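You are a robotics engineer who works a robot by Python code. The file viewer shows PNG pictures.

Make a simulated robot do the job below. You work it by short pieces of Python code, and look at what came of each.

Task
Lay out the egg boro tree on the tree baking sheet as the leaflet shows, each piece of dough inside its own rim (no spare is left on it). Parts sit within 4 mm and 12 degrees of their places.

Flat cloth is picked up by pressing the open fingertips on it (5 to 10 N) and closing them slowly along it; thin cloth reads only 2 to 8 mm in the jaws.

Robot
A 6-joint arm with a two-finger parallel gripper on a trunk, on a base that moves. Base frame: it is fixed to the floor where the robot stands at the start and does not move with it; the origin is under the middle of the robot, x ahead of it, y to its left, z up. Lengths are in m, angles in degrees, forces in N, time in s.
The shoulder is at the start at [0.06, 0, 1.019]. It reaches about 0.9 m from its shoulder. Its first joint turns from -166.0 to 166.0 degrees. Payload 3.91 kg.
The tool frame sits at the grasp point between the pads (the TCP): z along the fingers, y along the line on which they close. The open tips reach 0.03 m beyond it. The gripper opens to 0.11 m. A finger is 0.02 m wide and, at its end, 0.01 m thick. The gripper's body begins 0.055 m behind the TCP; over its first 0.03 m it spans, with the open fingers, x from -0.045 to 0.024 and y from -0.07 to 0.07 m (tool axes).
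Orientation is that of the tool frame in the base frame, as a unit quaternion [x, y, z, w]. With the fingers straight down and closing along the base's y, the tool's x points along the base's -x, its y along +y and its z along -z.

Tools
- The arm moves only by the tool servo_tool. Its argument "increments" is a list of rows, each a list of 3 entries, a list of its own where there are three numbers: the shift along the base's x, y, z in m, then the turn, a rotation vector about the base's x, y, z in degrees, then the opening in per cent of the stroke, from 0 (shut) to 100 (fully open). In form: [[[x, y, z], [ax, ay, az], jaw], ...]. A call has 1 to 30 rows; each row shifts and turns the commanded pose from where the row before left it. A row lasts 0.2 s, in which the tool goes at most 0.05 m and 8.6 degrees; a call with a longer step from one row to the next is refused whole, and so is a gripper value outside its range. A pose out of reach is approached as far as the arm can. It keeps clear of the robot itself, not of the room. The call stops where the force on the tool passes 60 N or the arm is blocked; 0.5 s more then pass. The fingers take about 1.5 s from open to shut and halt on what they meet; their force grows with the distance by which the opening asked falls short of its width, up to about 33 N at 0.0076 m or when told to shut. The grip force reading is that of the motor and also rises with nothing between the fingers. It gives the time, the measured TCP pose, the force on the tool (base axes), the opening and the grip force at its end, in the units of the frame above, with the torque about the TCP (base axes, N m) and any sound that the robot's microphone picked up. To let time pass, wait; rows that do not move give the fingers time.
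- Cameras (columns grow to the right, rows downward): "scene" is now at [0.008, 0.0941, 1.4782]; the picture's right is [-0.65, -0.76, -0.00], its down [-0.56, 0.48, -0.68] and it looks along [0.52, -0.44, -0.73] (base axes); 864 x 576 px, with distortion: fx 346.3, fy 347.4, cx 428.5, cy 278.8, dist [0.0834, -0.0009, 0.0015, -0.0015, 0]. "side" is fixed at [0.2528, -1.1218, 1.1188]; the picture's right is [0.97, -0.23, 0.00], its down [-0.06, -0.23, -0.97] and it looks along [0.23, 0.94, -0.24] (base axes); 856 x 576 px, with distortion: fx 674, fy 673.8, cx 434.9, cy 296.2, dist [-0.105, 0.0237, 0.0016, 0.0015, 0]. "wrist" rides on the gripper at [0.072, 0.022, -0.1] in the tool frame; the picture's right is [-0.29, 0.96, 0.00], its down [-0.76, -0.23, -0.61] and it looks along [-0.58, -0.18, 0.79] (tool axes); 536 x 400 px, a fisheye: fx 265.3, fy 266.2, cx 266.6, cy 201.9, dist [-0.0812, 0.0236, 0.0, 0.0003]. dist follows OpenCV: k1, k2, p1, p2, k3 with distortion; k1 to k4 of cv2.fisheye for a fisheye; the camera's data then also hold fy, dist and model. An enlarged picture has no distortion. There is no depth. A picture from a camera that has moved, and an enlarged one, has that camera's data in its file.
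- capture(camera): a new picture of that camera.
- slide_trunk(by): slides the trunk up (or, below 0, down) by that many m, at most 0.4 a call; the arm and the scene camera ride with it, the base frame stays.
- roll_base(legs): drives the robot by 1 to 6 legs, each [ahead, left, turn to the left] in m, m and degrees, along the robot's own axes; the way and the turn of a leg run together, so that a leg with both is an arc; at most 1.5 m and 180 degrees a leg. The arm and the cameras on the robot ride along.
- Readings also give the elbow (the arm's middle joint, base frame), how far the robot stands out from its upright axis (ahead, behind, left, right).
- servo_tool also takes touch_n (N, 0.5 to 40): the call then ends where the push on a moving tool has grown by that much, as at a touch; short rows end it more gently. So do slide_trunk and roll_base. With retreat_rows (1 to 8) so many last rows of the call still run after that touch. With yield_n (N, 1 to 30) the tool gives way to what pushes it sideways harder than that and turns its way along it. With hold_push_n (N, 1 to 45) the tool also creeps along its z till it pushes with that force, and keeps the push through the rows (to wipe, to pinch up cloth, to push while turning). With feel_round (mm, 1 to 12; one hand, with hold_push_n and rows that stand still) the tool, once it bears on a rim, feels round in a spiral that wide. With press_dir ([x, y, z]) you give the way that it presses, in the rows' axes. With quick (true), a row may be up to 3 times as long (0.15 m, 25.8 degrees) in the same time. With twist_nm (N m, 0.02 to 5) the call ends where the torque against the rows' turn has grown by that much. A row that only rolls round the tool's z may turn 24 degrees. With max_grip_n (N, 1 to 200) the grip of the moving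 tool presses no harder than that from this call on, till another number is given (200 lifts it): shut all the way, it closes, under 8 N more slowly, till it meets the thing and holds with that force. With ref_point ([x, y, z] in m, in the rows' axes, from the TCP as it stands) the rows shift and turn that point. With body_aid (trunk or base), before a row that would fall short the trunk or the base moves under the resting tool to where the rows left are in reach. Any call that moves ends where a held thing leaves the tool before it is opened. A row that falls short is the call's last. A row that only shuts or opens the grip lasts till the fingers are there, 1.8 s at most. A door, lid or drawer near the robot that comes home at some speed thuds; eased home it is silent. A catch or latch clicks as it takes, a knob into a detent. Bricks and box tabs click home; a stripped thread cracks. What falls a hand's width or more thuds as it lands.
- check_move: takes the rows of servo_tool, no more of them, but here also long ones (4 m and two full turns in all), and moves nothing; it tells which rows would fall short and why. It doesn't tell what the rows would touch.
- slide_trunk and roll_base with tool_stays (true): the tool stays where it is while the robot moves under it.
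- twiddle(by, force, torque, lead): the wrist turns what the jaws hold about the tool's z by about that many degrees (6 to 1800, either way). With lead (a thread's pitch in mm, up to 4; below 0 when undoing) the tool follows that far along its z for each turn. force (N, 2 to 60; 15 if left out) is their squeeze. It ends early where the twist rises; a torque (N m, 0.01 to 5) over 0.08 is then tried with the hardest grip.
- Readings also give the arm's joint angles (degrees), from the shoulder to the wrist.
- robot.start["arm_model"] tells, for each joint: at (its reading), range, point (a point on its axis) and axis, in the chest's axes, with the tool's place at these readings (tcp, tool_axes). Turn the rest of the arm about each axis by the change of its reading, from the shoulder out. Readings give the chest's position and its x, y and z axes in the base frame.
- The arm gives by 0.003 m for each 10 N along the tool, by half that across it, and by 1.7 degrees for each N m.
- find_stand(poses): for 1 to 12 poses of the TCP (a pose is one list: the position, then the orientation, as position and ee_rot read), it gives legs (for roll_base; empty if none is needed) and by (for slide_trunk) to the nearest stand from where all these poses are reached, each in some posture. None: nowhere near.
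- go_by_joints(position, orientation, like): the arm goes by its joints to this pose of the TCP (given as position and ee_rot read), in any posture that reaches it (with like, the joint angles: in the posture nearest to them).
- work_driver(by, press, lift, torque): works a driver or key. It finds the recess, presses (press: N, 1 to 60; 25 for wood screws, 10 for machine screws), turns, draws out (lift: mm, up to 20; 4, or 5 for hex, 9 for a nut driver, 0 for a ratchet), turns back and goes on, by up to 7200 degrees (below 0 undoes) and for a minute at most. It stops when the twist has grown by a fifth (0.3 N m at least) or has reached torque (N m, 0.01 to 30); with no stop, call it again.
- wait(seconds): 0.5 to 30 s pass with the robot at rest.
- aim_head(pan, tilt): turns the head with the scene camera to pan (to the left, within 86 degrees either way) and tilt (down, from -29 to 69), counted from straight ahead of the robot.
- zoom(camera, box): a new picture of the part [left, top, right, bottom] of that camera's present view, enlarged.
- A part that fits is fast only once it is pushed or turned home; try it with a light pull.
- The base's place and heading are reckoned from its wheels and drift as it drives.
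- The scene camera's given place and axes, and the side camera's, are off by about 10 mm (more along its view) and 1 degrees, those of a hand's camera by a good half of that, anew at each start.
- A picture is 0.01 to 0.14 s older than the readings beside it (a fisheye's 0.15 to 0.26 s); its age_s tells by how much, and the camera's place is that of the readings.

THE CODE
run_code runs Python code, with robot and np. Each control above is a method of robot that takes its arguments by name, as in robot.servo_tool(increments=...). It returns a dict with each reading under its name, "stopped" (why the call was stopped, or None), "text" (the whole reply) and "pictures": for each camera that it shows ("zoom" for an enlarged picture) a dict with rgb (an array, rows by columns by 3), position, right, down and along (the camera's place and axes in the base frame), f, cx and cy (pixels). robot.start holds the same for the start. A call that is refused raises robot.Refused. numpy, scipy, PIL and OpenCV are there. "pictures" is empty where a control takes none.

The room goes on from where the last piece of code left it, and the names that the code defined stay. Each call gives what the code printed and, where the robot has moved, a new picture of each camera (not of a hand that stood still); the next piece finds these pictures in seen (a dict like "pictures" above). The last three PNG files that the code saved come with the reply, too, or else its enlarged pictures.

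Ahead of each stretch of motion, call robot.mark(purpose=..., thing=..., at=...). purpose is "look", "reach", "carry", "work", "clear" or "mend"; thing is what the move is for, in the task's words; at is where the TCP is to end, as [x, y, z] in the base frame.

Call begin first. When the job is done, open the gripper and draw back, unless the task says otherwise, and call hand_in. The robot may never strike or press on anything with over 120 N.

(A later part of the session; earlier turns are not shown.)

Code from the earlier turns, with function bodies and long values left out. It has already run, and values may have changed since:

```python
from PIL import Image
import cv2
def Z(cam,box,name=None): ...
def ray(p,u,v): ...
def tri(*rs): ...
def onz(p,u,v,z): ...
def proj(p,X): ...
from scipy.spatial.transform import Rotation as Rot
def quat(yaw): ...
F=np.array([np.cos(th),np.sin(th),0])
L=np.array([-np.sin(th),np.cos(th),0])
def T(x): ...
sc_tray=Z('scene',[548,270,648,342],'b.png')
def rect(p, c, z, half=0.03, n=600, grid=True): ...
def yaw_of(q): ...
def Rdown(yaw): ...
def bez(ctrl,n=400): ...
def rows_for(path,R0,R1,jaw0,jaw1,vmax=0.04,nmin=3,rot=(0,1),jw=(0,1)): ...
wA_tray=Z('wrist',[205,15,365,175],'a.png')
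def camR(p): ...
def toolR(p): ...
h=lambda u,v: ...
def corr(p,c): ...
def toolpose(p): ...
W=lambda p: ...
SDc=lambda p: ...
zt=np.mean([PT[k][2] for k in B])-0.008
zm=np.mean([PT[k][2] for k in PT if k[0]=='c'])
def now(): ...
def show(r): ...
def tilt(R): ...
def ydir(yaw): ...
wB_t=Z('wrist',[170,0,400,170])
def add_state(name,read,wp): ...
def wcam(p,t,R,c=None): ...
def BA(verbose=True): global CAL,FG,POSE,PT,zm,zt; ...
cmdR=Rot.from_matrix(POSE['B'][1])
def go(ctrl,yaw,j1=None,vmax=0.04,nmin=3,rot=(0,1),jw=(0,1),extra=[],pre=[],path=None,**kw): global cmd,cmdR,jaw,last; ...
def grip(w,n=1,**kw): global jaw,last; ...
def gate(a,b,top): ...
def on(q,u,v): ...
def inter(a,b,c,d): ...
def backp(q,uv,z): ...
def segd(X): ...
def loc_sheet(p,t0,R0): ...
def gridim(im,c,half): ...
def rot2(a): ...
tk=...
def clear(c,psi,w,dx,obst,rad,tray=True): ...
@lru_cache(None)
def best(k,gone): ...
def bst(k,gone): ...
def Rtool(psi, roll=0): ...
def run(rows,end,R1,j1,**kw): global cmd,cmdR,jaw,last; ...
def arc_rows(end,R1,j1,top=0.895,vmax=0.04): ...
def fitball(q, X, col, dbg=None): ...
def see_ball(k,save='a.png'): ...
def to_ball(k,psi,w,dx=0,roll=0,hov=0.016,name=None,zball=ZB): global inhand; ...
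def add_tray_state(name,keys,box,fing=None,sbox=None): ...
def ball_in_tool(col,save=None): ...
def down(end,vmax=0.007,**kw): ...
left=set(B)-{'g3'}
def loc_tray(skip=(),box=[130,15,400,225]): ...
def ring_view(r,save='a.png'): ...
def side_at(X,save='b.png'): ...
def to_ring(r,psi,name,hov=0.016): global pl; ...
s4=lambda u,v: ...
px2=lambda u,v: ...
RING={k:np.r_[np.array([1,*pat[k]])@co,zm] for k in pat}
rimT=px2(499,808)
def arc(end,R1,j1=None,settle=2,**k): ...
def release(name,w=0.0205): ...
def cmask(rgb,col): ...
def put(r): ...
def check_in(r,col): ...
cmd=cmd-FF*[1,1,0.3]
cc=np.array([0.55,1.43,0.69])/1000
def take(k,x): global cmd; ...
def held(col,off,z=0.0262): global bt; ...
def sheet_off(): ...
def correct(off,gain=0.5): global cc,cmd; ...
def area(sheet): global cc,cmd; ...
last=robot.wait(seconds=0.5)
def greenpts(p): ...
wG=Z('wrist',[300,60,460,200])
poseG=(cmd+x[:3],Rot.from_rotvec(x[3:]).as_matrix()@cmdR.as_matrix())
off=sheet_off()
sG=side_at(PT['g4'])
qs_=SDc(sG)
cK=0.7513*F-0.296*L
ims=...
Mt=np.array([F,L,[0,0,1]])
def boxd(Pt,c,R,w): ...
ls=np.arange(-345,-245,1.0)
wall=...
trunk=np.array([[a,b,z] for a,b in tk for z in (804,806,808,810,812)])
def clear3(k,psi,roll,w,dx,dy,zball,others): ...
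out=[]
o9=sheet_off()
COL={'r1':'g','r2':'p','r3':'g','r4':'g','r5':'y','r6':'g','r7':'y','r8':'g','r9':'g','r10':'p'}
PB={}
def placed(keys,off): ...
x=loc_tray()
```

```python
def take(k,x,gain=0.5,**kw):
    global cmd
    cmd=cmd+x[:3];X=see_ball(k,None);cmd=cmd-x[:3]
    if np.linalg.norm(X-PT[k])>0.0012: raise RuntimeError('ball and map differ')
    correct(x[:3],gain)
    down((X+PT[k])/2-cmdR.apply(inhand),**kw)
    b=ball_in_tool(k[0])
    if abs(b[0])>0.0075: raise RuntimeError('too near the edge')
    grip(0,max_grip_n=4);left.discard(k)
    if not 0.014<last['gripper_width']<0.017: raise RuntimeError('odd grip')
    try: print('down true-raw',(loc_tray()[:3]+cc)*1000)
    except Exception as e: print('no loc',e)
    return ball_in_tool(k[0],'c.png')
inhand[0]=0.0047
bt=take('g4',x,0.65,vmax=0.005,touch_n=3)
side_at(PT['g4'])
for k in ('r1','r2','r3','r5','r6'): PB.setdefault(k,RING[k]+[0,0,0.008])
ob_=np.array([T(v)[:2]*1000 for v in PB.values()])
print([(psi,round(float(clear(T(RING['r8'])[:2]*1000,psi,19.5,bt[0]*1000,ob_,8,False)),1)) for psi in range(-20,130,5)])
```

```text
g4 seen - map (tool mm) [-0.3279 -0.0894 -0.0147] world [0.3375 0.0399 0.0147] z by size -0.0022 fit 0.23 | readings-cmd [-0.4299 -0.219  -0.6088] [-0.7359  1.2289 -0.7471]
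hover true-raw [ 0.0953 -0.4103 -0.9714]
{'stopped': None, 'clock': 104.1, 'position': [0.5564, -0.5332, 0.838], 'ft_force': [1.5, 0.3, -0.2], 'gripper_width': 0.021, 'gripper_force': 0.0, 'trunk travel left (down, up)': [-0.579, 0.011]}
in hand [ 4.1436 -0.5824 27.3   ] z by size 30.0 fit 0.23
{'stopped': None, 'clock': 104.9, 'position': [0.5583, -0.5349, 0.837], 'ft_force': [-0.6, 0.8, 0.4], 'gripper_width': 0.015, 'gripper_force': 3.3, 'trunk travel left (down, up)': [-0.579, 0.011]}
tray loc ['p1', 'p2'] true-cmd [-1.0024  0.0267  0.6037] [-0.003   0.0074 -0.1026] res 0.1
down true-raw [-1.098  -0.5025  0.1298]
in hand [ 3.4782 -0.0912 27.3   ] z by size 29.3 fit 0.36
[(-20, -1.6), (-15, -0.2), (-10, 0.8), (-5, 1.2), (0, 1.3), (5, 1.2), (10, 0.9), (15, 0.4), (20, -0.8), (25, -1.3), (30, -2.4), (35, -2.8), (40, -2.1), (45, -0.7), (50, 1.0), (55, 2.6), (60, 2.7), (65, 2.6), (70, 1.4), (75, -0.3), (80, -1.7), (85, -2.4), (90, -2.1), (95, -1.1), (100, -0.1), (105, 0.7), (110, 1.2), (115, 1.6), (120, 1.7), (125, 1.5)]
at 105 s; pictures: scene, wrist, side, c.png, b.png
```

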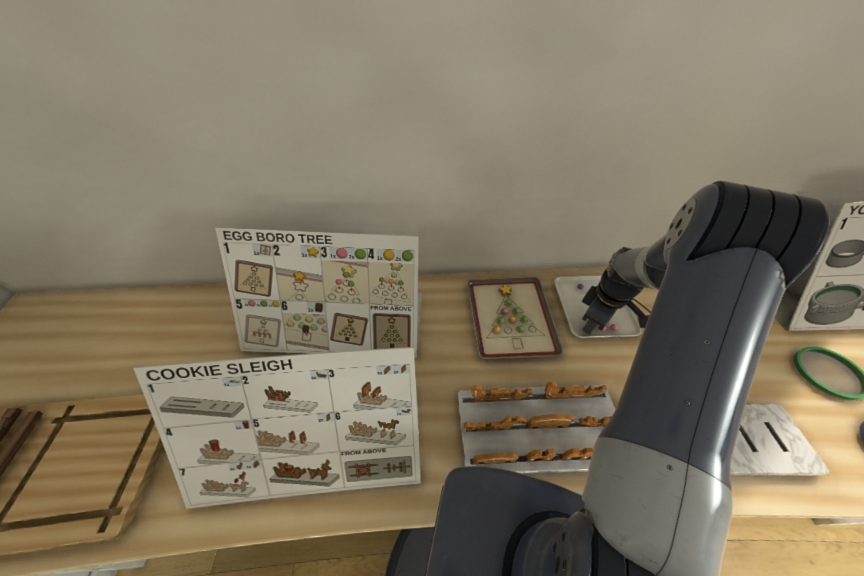

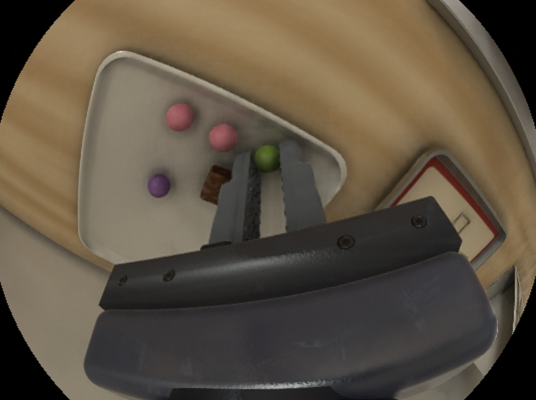

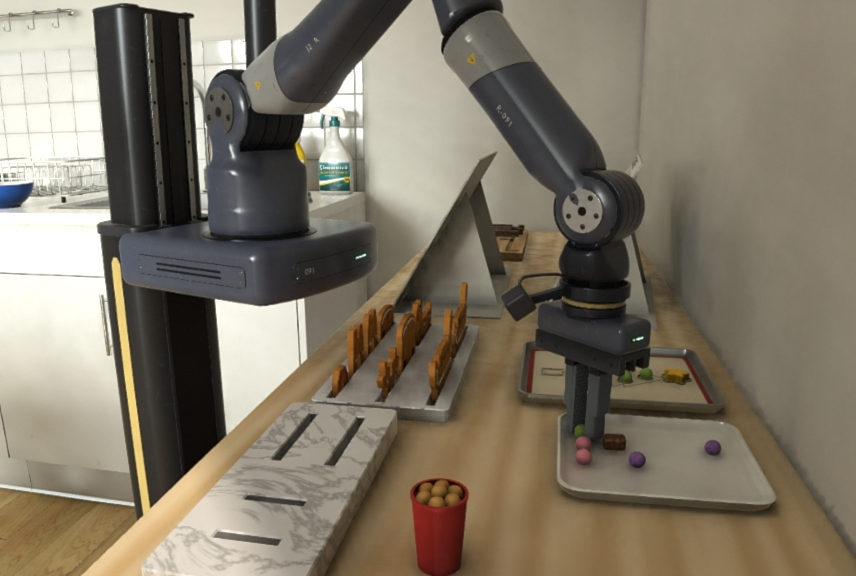

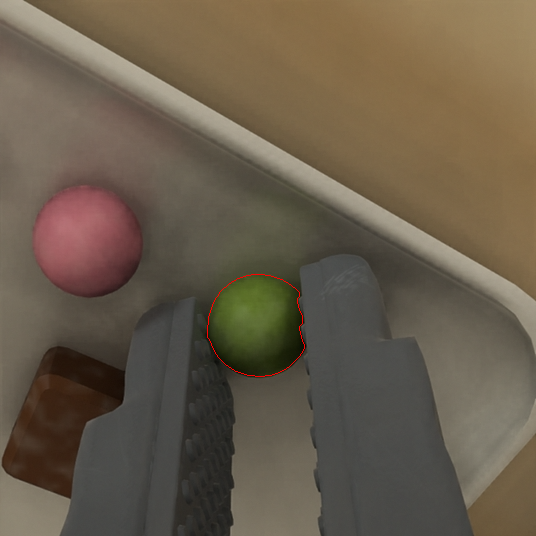

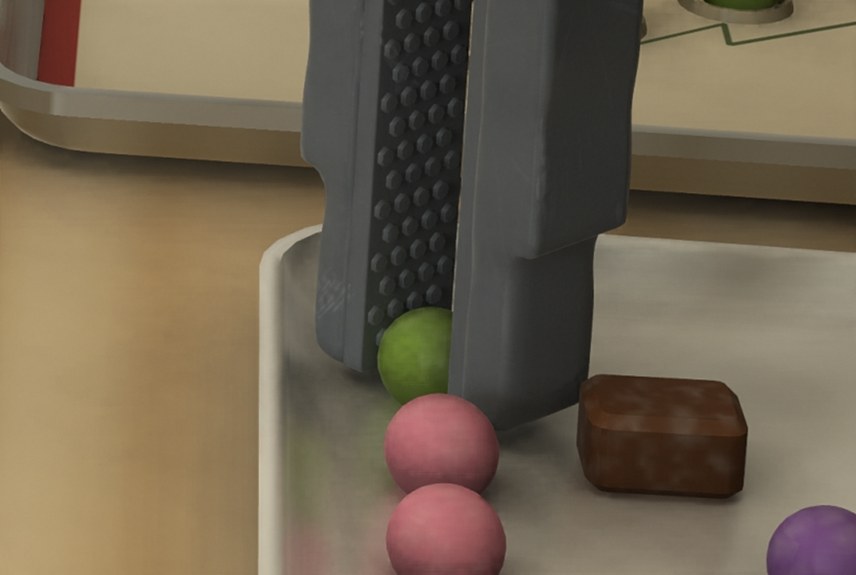

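```python
area(True)
to_ring('r8',59,'green')
off=sheet_off();ring_view('r8');side_at(RING['r8']);placed(['r4','r5','r6','r7','r9','r3'],off)
```

```text
{'stopped': None, 'clock': 107.4, 'position': [0.6484, -0.3505, 0.8559], 'ft_force': [0.0, -0.5, 1.2], 'gripper_width': 0.015, 'gripper_force': 3.5, 'trunk travel left (down, up)': [-0.579, 0.011]}
loc 1419 rms 0.3 [ 0.6487 -0.351   0.8555] tilt [ 0.0116 -0.0385] yaw 35.9
true-cmd [ 0.899   0.2927 -0.0144] | readings-cmd [0.5628 0.7501 0.3705] [ 0.9238 -0.6071  0.0445] tilt read [-0.1795  0.1827]
r4 [-4.7004  2.3078] fit 1.7 size 1.846
r5 [-0.1201  0.1106] fit 0.25 size 1.021
r6 [-0.5078 -0.5002] fit 0.31 size 0.999
r7 hidden
r9 [-1.6514 -0.1437] fit 0.18 size 0.984
r3 [-1.2167 -1.4816] fit 0.26 size 1.013
at 107 s; pictures: scene, wrist, side, a.png, b.png
```

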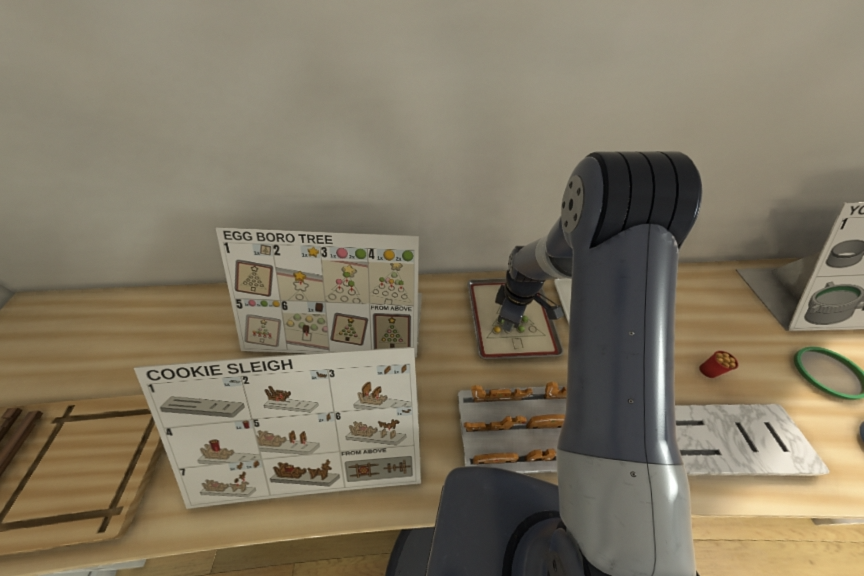

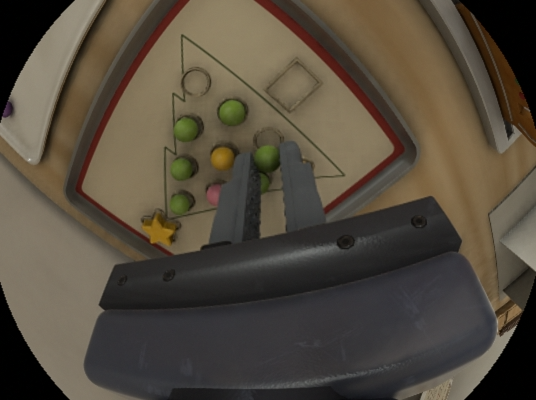

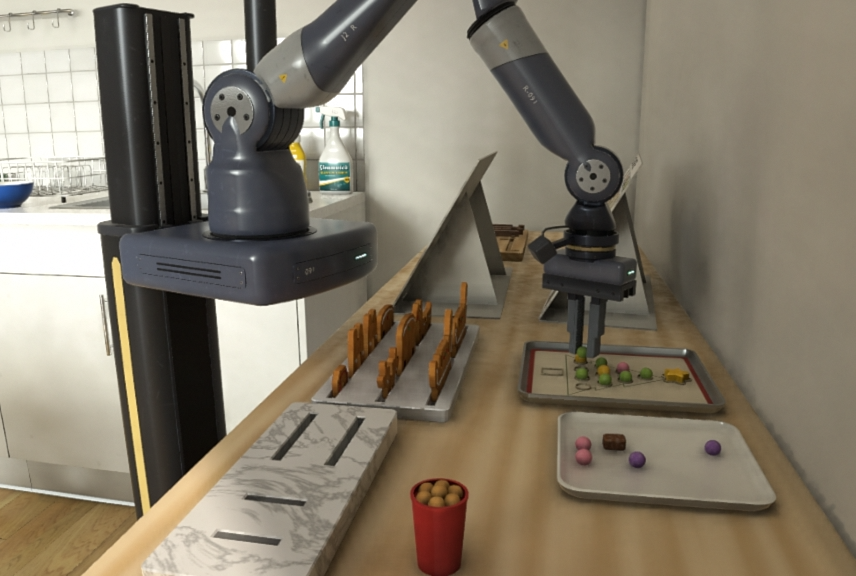

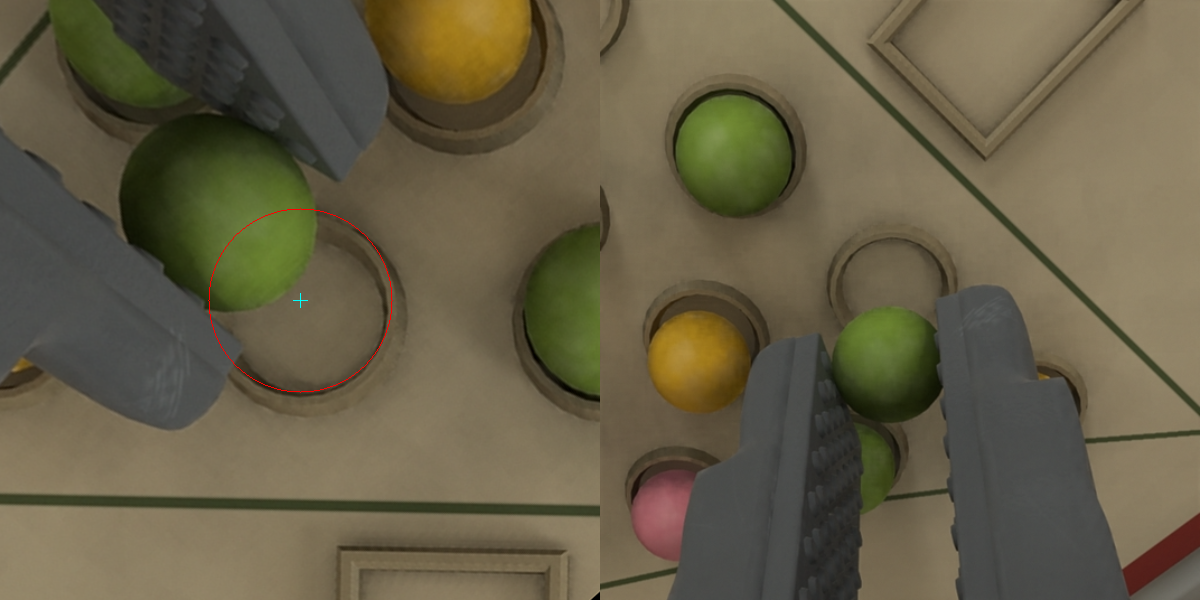

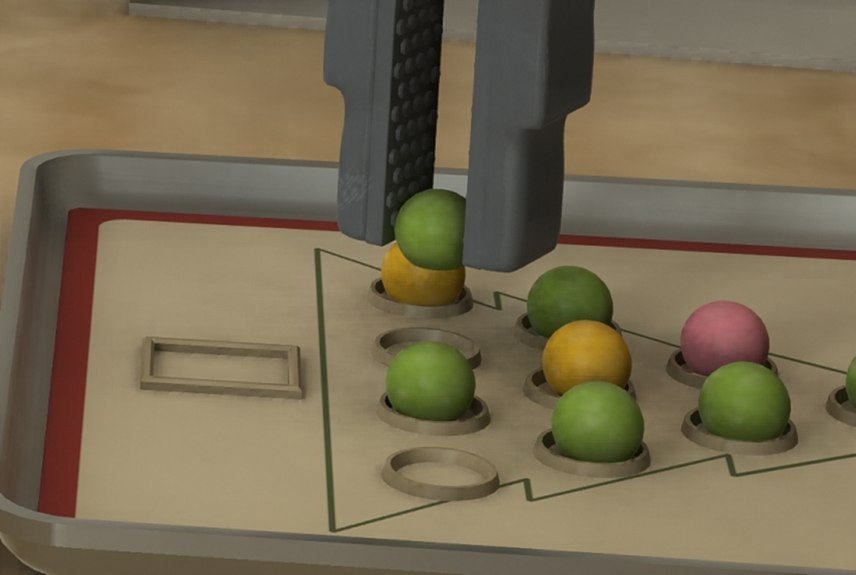

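```python
out=[]
for k,o_ in (('p1',['p2']),('p2',['p1'])):
  for psi in range(-60,61,5):
    for dx in (0,2,3,4,5):
      for w in (22,23,24):
        d=clear3(k,psi,0,w,dx,0,27.0,o_);out.append((round(min(d['wall']+1,d['trunk'],d['nb']-0.5,d['own']),2),k,psi,dx,w,{k:round(float(v),1) for k,v in d.items()}))
out.sort(key=lambda o:-o[0])
for o in out[:6]: print(o)
for o in [o for o in out if o[1]=='p1'][:4]: print(o)
held('g',off,0.0267);put('r8');check_in('r8','g');side_at(RING['r8'],'c.png')
release('green ball of dough',0.0192);o8=sheet_off();print('down true-raw',(o8+cc)*1000);placed(['r5','r8','r9'],o8)
_,kp,psi,dx,w,_=[o for o in out if o[1]=='p1'][0]
area(False)
X=to_ball(kp,psi,w,dx=dx,zball=0.027,hov=0.014)
x=loc_tray();side_at(PT[kp]);
```

```text
(3.5, 'p2', -45, 5, 23, {'wall': 2.6, 'trunk': 14.3, 'nb': 5.7, 'floor': 5.0, 'own': 3.5})
(np.float64(3.36), 'p2', -40, 5, 23, {'wall': 3.8, 'trunk': 14.6, 'nb': 3.9, 'floor': 5.0, 'own': 3.5})
(np.float64(3.36), 'p2', -40, 5, 24, {'wall': 3.7, 'trunk': 14.1, 'nb': 3.9, 'floor': 5.0, 'own': 4.0})
(np.float64(3.31), 'p2', -45, 5, 24, {'wall': 2.3, 'trunk': 13.8, 'nb': 5.7, 'floor': 5.0, 'own': 4.0})
(np.float64(3.03), 'p1', 35, 5, 24, {'wall': 4.1, 'trunk': 3.0, 'nb': 3.8, 'floor': 5.0, 'own': 4.0})
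(3.0, 'p1', 40, 3, 22, {'wall': 2.3, 'trunk': 3.8, 'nb': 3.7, 'floor': 5.0, 'own': 3.0})
(np.float64(3.03), 'p1', 35, 5, 24, {'wall': 4.1, 'trunk': 3.0, 'nb': 3.8, 'floor': 5.0, 'own': 4.0})
(3.0, 'p1', 40, 3, 22, {'wall': 2.3, 'trunk': 3.8, 'nb': 3.7, 'floor': 5.0, 'own': 3.0})
(np.float64(2.97), 'p1', 40, 3, 23, {'wall': 2.0, 'trunk': 3.8, 'nb': 3.7, 'floor': 5.0, 'own': 3.5})
(np.float64(2.89), 'p1', 35, 5, 23, {'wall': 4.4, 'trunk': 2.9, 'nb': 3.8, 'floor': 5.0, 'own': 3.5})
hover true-raw [1.449  0.1627 0.5744]
in hand [ 3.7842 -0.0643 26.7   ] z by size 29.2 fit 0.38
{'stopped': None, 'clock': 108.5, 'position': [0.6463, -0.3502, 0.8383], 'ft_force': [-0.1, -0.4, -0.5], 'gripper_width': 0.015, 'gripper_force': 3.1, 'trunk travel left (down, up)': [-0.579, 0.011]}
loc 1868 rms 0.32 [ 0.6468 -0.351   0.8402] tilt [-0.0344  0.0156] yaw 35.88
true-cmd [-1.2598  0.0757  1.7097] | readings-cmd [-1.8006  0.8919 -0.2295] [-1.7409 -0.5379 -0.1203] tilt read [-0.1795  0.1827]
ball - ring (f,l,z) [-1.1892 -0.4226  9.2559]
{'stopped': None, 'clock': 109.1, 'position': [0.646, -0.3506, 0.8387], 'ft_force': [-0.2, 0.9, 0.2], 'gripper_width': 0.019, 'gripper_force': 0.0, 'trunk travel left (down, up)': [-0.579, 0.011]}
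loc 1894 rms 0.32 [ 0.6464 -0.351   0.8384] tilt [-0.0255 -0.0383] yaw 35.9
true-cmd [-1.6838  0.0729 -0.1154] | readings-cmd [-2.1006  0.4919  0.1705] [-1.942  -0.9377  0.3086] tilt read [-0.1795  0.1827]
down true-raw [-0.6843  0.0892  0.5638]
r5 [-0.448  -0.8982] fit 0.79 size 1.106
r8 [-1.7342 -0.7356] fit 0.28 size 1.002
r9 [-1.7876 -0.2712] fit 0.23 size 0.994
{'stopped': None, 'clock': 111.9, 'position': [0.5463, -0.5598, 0.8503], 'ft_force': [-0.5, -0.1, 0.4], 'gripper_width': 0.0241, 'gripper_force': 0.1, 'trunk travel left (down, up)': [-0.579, 0.011]}
p1 seen - map (tool mm) [-0.7525 -2.3136 -0.0047] world [ 1.2171 -2.1066  0.0047] z by size 0.0015 fit 0.3 | readings-cmd [-1.7197  1.3757 -0.7403] [-0.8834  1.7042 -1.5367]
tray loc ['p1', 'p2'] true-cmd [-0.5827  2.1588 -0.4431] [ 0.0194  0.0022 -0.093 ] res 0.1
at 112 s; pictures: scene, wrist, side, c.png, a.png, b.png
```

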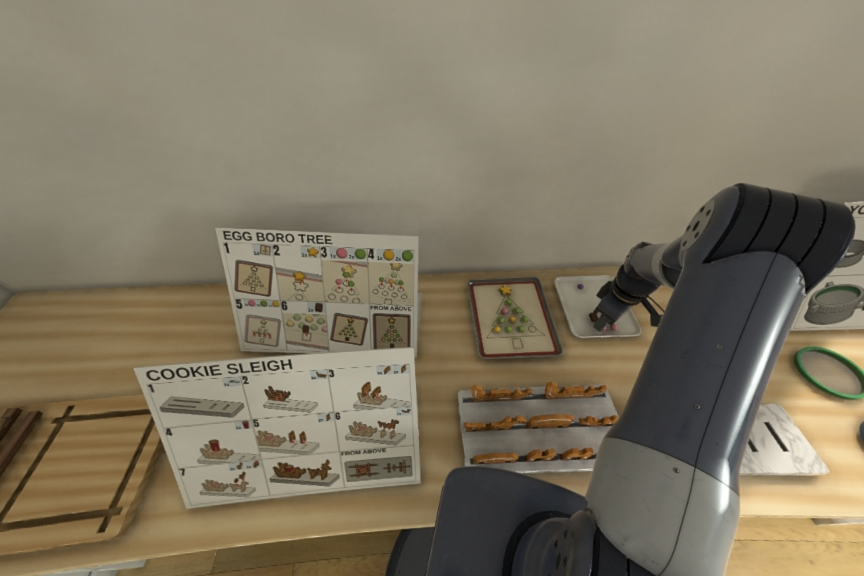

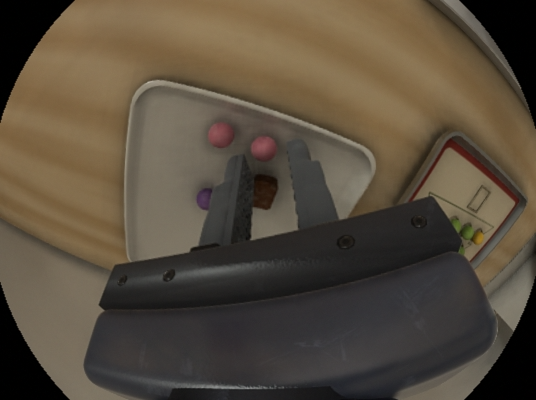

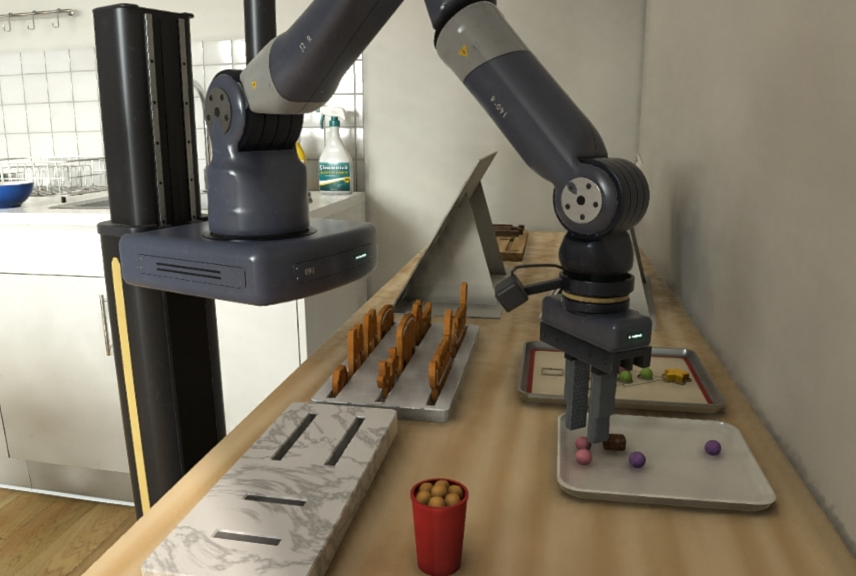

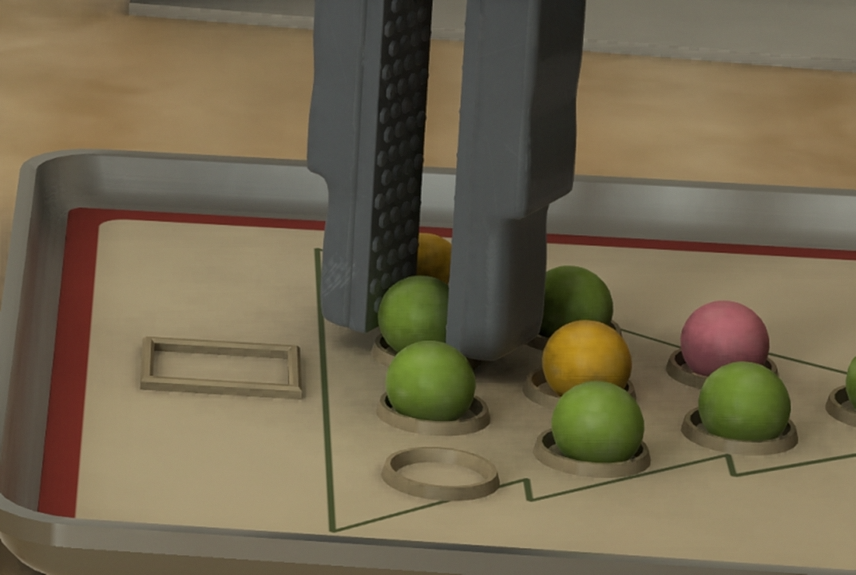

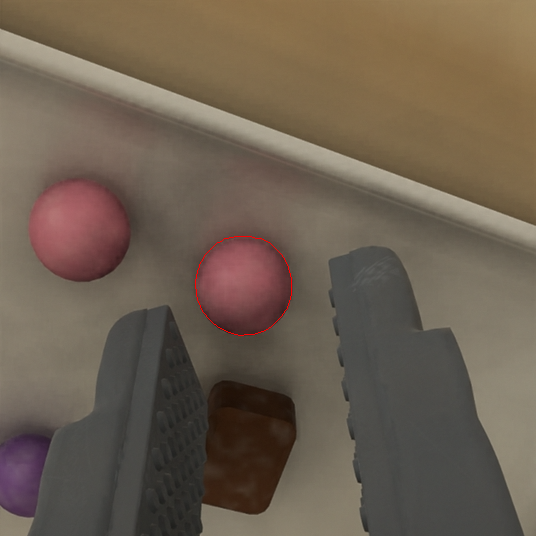

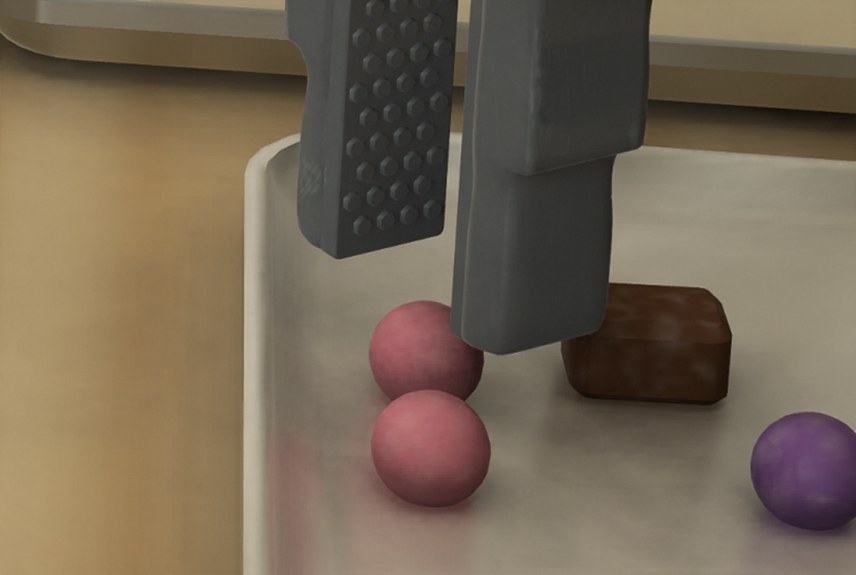

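```python
bt=take('p1',x,0.65,vmax=0.005)
side_at(PT['p1'],'c.png')
area(True)
to_ring('r10',58,'pink')
off=sheet_off();ring_view('r10');side_at(RING['r10']);
ob_=np.array([T(v)[:2]*1000 for v in PB.values()]);print(clear(T(RING['r10'])[:2]*1000,58,20.5,bt[0]*1000,ob_,8,False))
```

```text
p1 seen - map (tool mm) [-0.4272 -0.0134 -0.0047] world [0.4207 0.0757 0.0047] z by size 0.0011 fit 0.32 | readings-cmd [-1.137  -0.7831 -0.2972] [-0.3007 -0.4546 -1.0936]
hover true-raw [-1.0327  1.4088  0.0069]
{'stopped': None, 'clock': 113.1, 'position': [0.5482, -0.5624, 0.8362], 'ft_force': [-0.3, 0.4, -0.5], 'gripper_width': 0.0241, 'gripper_force': 0.0, 'trunk travel left (down, up)': [-0.579, 0.011]}
in hand [ 6.179   1.3361 27.    ] z by size 27.0 fit 0.33
{'stopped': None, 'clock': 114.0, 'position': [0.5484, -0.5619, 0.8365], 'ft_force': [0.6, 0.8, 0.5], 'gripper_width': 0.015, 'gripper_force': 3.1, 'trunk travel left (down, up)': [-0.579, 0.011]}
tray loc ['p2'] true-cmd [ 0.5856 -0.4854  0.3504] [-0.005  -0.0021  0.0325] res 0.0
down true-raw [-0.2431  0.1678  0.5123]
in hand [ 5.6791 -0.101  27.    ] z by size 25.3 fit 0.47
{'stopped': None, 'clock': 116.3, 'position': [0.6227, -0.4078, 0.8537], 'ft_force': [0.0, -0.1, -0.1], 'gripper_width': 0.0149, 'gripper_force': 3.2, 'trunk travel left (down, up)': [-0.579, 0.011]}
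loc 303 rms 0.22 [ 0.6239 -0.4075  0.8542] tilt [-0.0307 -0.0008] yaw 34.7
true-cmd [-0.4208 -1.4403 -0.9969] | readings-cmd [-1.6059 -1.6864 -1.5295] [-0.1455 -2.679  -0.0707] tilt read [-0.1776  0.1846]
1.617189990253781
at 116 s; pictures: scene, wrist, side, c.png, a.png, b.png
```

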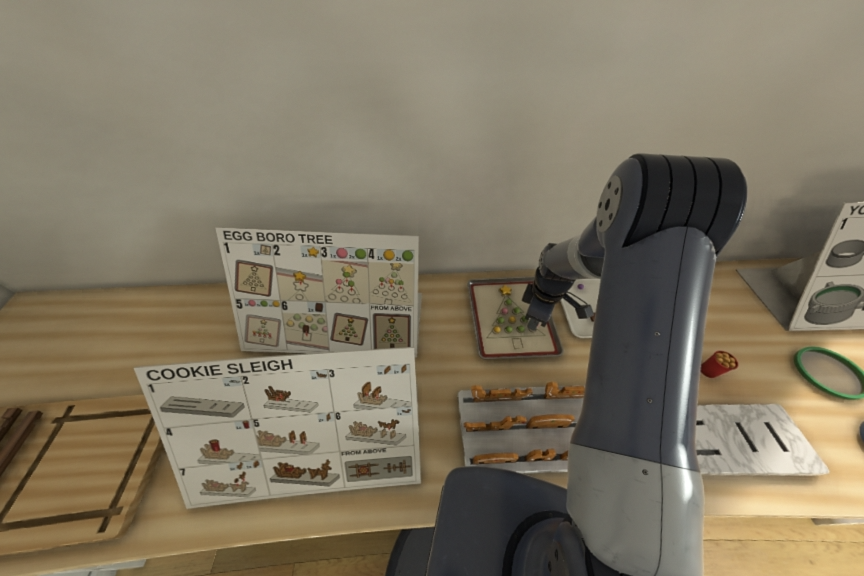

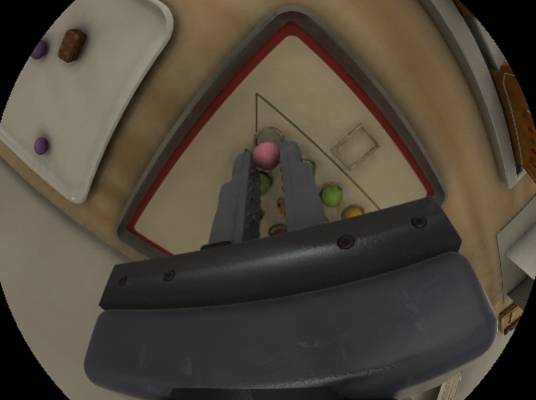

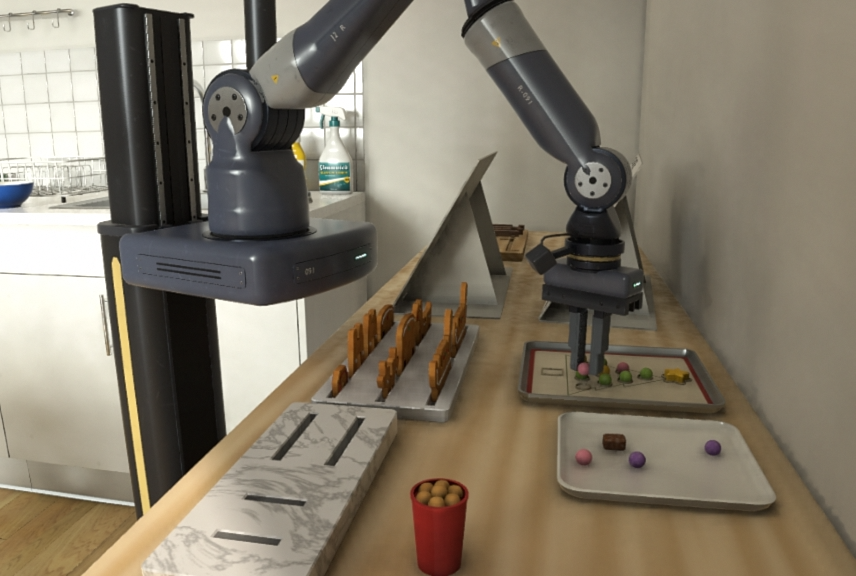

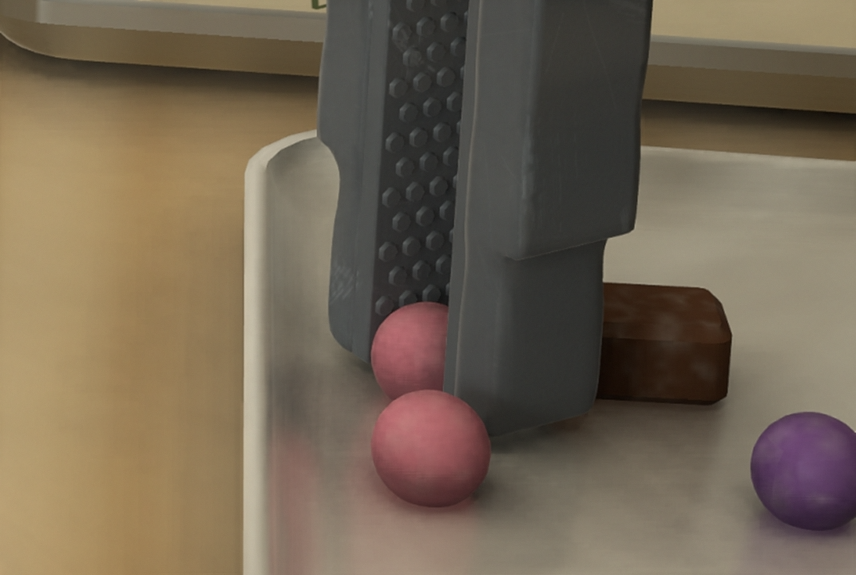

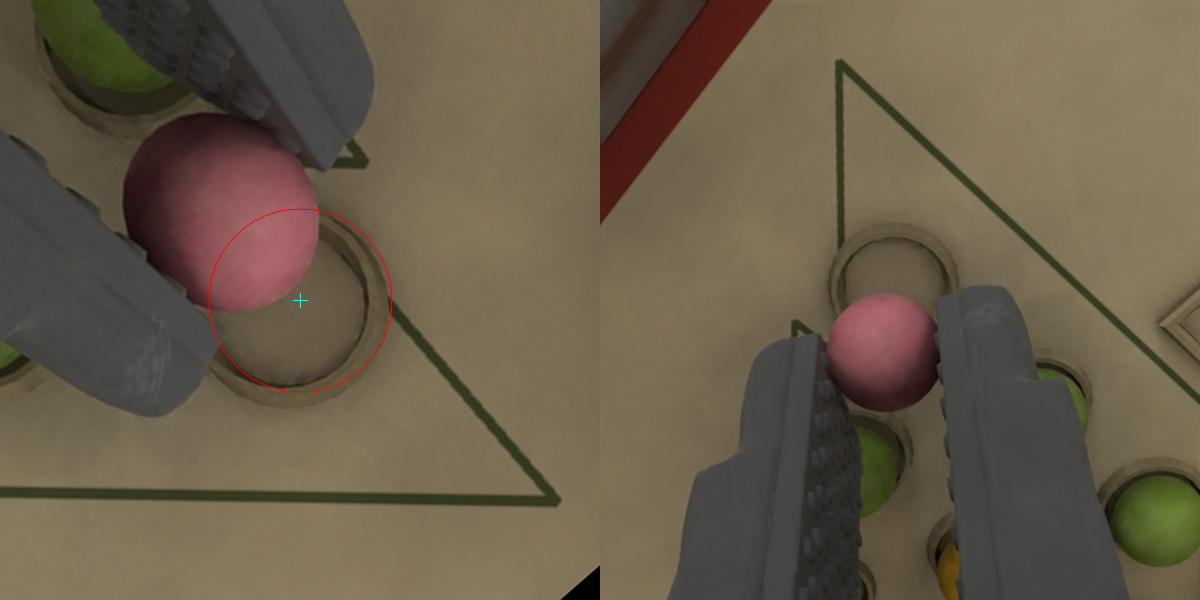

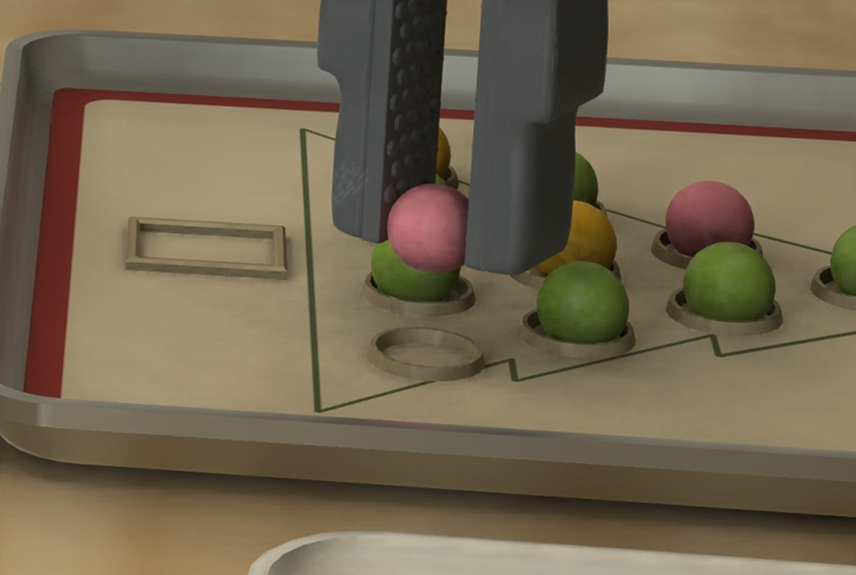

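```python
held('p',off,0.0266)
down(RING['r10']+[0,0,0.0082]+cmdR.apply([0.0008,0,0])-cmdR.apply(bt),vmax=0.006)
check_in('r10','p');side_at(RING['r10'],'c.png')
release('pink ball of dough',0.020);o10=sheet_off();print('down true-raw',(o10+cc)*1000);placed(['r10'],o10)
area(False);cmd=cmd+[0,0.0005,0];cc=cc+[0,0.0005,0]
K=0.7514*F-0.2957*L+np.array([0,0,zt])
gK=K+[0,0,0.0345]
robot.mark(purpose='reach',thing='brown trunk of dough',at=gK.tolist())
arc(gK+[0,0,0.014],Rtool(1.2),0.028)
x=loc_tray();sK=side_at(K+[0,0,0.006])
wK=Z('wrist',[215,100,325,210]);q=wcam(wK,cmd+x[:3],Rot.from_rotvec(x[3:]).as_matrix()@cmdR.as_matrix())
def boxpts(c,psi,a=0.011,b=0.008):
    M=rot2(psi);return np.array([c+(M@[u,v])[0]*F+(M@[u,v])[1]*L for u,v in ((a,b),(a,-b),(-a,-b),(-a,b))])
def draw(im,pts,c,half,col):
    n=im.shape[0];px=np.stack([(n-1)/2-((pts-c)@L)*n/2/half,(n-1)/2-((pts-c)@F)*n/2/half],1)
    cv2.polylines(im,[(px*16).round().astype(np.int32)],True,col,1,cv2.LINE_AA,4)
im=rect(q,K,zt+0.0105,0.025,600).copy();draw(im,boxpts(K,1.2),K,0.025,(0,255,255))
Image.fromarray(np.hstack([im,cv2.resize(wK['rgb'],(600,600))])).save('a.png')
print((np.array(last['position'])-cmd)*1000,(toolpose(wK)[0]-cmd)*1000)
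```

```text
hover true-raw [ 0.1292 -1.5703 -0.4181]
in hand [ 5.7972 -0.081  26.6   ] z by size 28.8 fit 0.36
{'stopped': None, 'clock': 117.4, 'position': [0.6222, -0.4067, 0.8395], 'ft_force': [0.4, -0.7, 0.5], 'gripper_width': 0.0149, 'gripper_force': 3.7, 'trunk travel left (down, up)': [-0.579, 0.011]}
loc 351 rms 0.23 [ 0.6264 -0.4057  0.8264] tilt [0.0013 0.0028] yaw 34.68
true-cmd [  2.66     0.8498 -11.9469] | readings-cmd [-1.5588 -0.1788  1.1705] [-1.9136  0.0535  0.0466] tilt read [-0.0682  0.2187]
ball - ring (f,l,z) [1.6925 1.1431 1.2753]
{'stopped': None, 'clock': 118.0, 'position': [0.6219, -0.4065, 0.8396], 'ft_force': [-0.1, 0.2, 0.0], 'gripper_width': 0.0202, 'gripper_force': 0.1, 'trunk travel left (down, up)': [-0.579, 0.011]}
loc 390 rms 0.24 [ 0.626  -0.4062  0.8256] tilt [-0.0007  0.0036] yaw 34.72
true-cmd [  2.2716   0.3495 -12.7622] | readings-cmd [-1.8588  0.0212  1.2705] [-1.7861 -0.5384  1.3701] tilt read [-0.2939 -0.2117]
down true-raw [ 2.6113 -0.5007 -7.0883]
r10 [-1.7993 -2.2803] fit 0.29 size 1.074
{'stopped': None, 'clock': 120.7, 'position': [0.5743, -0.5671, 0.8487], 'ft_force': [0.4, -0.1, 0.3], 'gripper_width': 0.0282, 'gripper_force': 0.1, 'trunk travel left (down, up)': [-0.579, 0.011]}
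tray loc ['p2'] true-cmd [-0.6936  0.2359 -0.1789] [ 0.003   0.0043 -0.0352] res 0.0
[-1.8282 -1.3113 -1.845 ] [-0.8921 -0.6989 -1.7374]
at 121 s; pictures: scene, wrist, side, c.png, b.png, a.png
```

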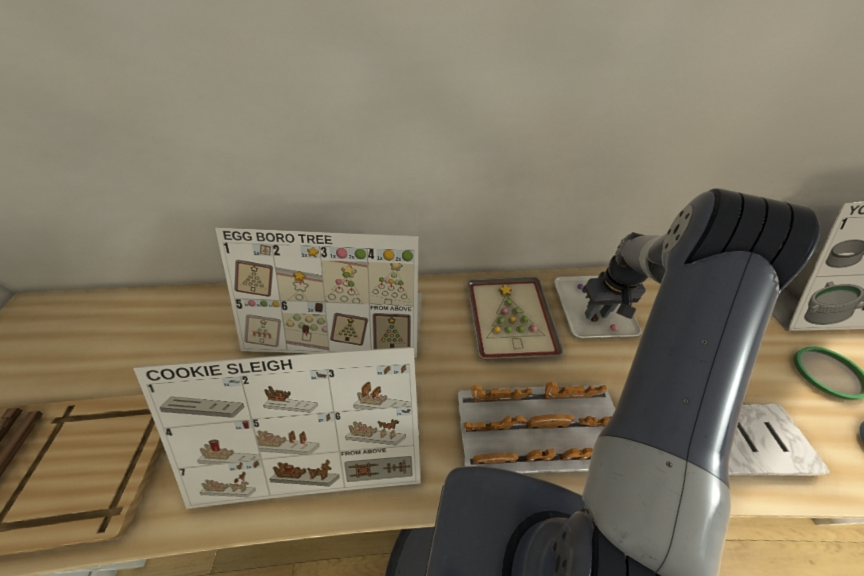

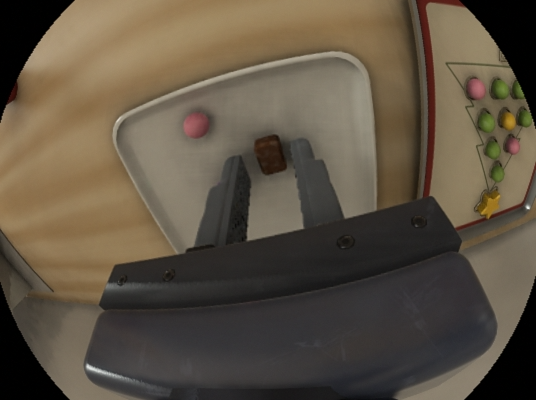

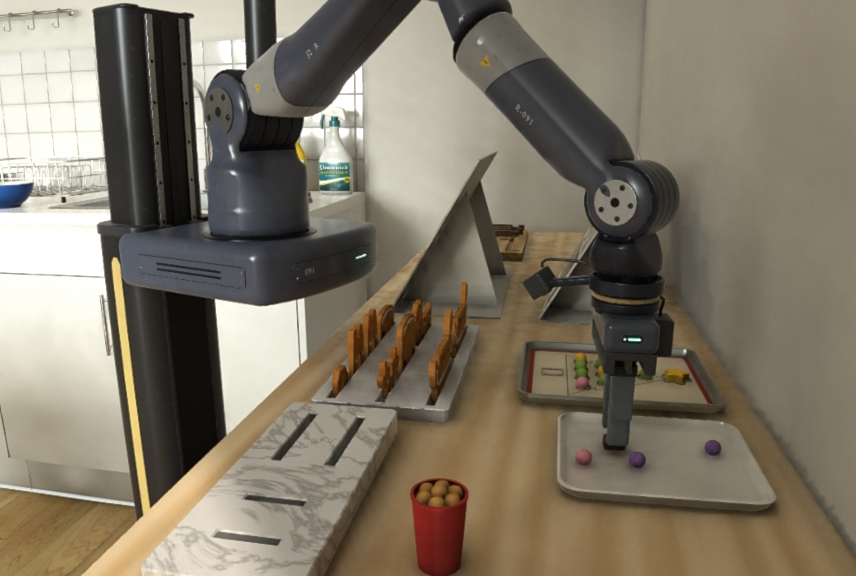

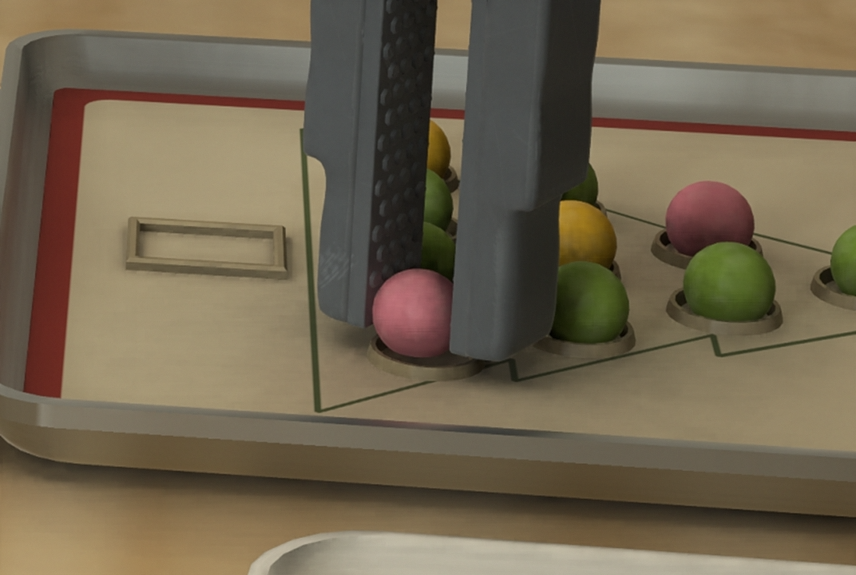

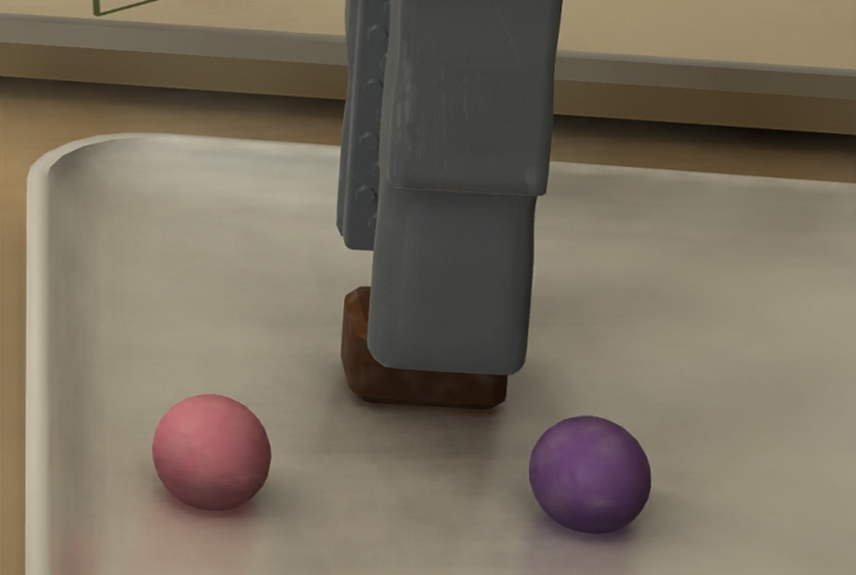

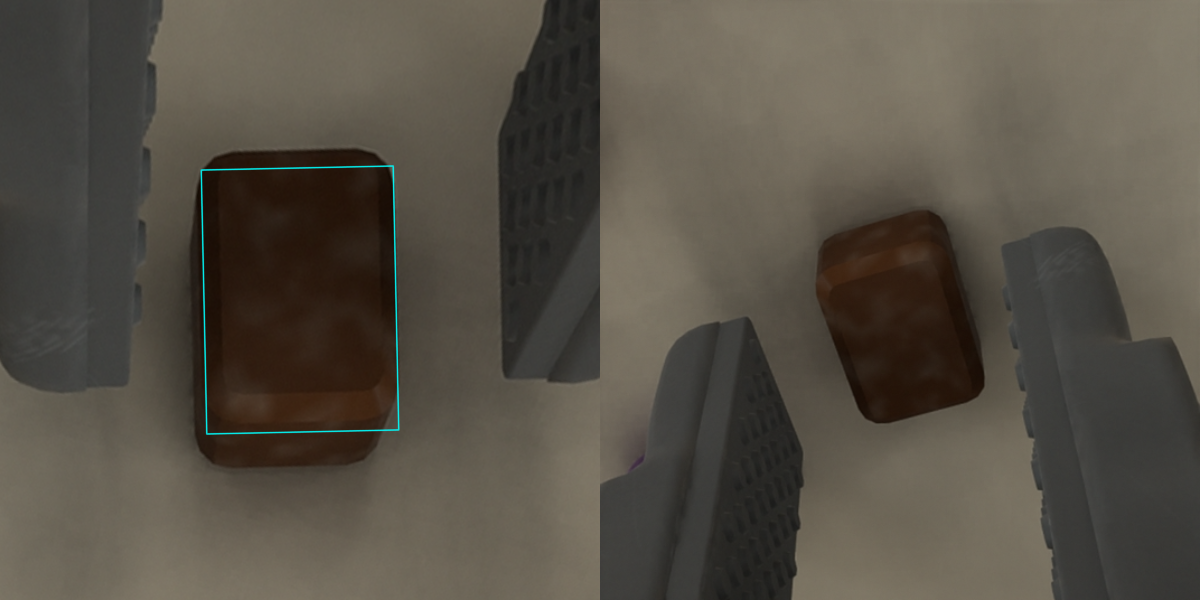

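```python
o_=np.array([-0.0007,0.0001,-0.0007]);cmd=cmd+o_;cc=cc+o_
down(gK)
grip(0,max_grip_n=4)
if not 0.014<last['gripper_width']<0.018: raise RuntimeError('odd grip')
sK1=side_at(K+[0,0,0.006],'c.png');stK=last;print((np.array(last['position'])-cmd)*1000)
area(True);o_=np.array([-0.0006,0.0001,0]);cmd=cmd+o_;cc=cc+o_
plK=np.r_[rimT[:2],zm+0.0345]
robot.mark(purpose='carry',thing='brown trunk of dough to its rim',at=plK.tolist())
arc(plK+[0,0,0.011],Rtool(-1.2),settle=3)
off=sheet_off();sK2=side_at(rimT)
wK=Z('wrist',[205,85,335,215]);Image.fromarray(wK['rgb']).resize((1072,1072),Image.BICUBIC).save('a.png')
```

```text
{'stopped': None, 'clock': 121.8, 'position': [0.5762, -0.566, 0.8355], 'ft_force': [0.1, -1.0, -0.4], 'gripper_width': 0.0282, 'gripper_force': 0.2, 'trunk travel left (down, up)': [-0.579, 0.011]}
{'stopped': None, 'clock': 122.9, 'position': [0.5763, -0.5659, 0.8363], 'ft_force': [-0.2, -0.4, 0.4], 'gripper_width': 0.0159, 'gripper_force': 2.6, 'trunk travel left (down, up)': [-0.579, 0.011]}
[ 0.1718 -0.1113 -0.245 ]
{'stopped': None, 'clock': 125.6, 'position': [0.6038, -0.3539, 0.8491], 'ft_force': [-0.1, -0.1, 0.8], 'gripper_width': 0.0159, 'gripper_force': 2.8, 'trunk travel left (down, up)': [-0.579, 0.011]}
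loc 15 rms 0.26 [ 0.6025 -0.353   0.8492] tilt [-0.0614  0.0889] yaw -24.32
true-cmd [-1.94   -0.8521  0.1339] | readings-cmd [-0.619  -1.7488  0.0705] [-2.9785 -2.3661  0.08  ] tilt read [-0.0399  0.3601]
at 126 s; pictures: scene, wrist, side, c.png, b.png, a.png
```

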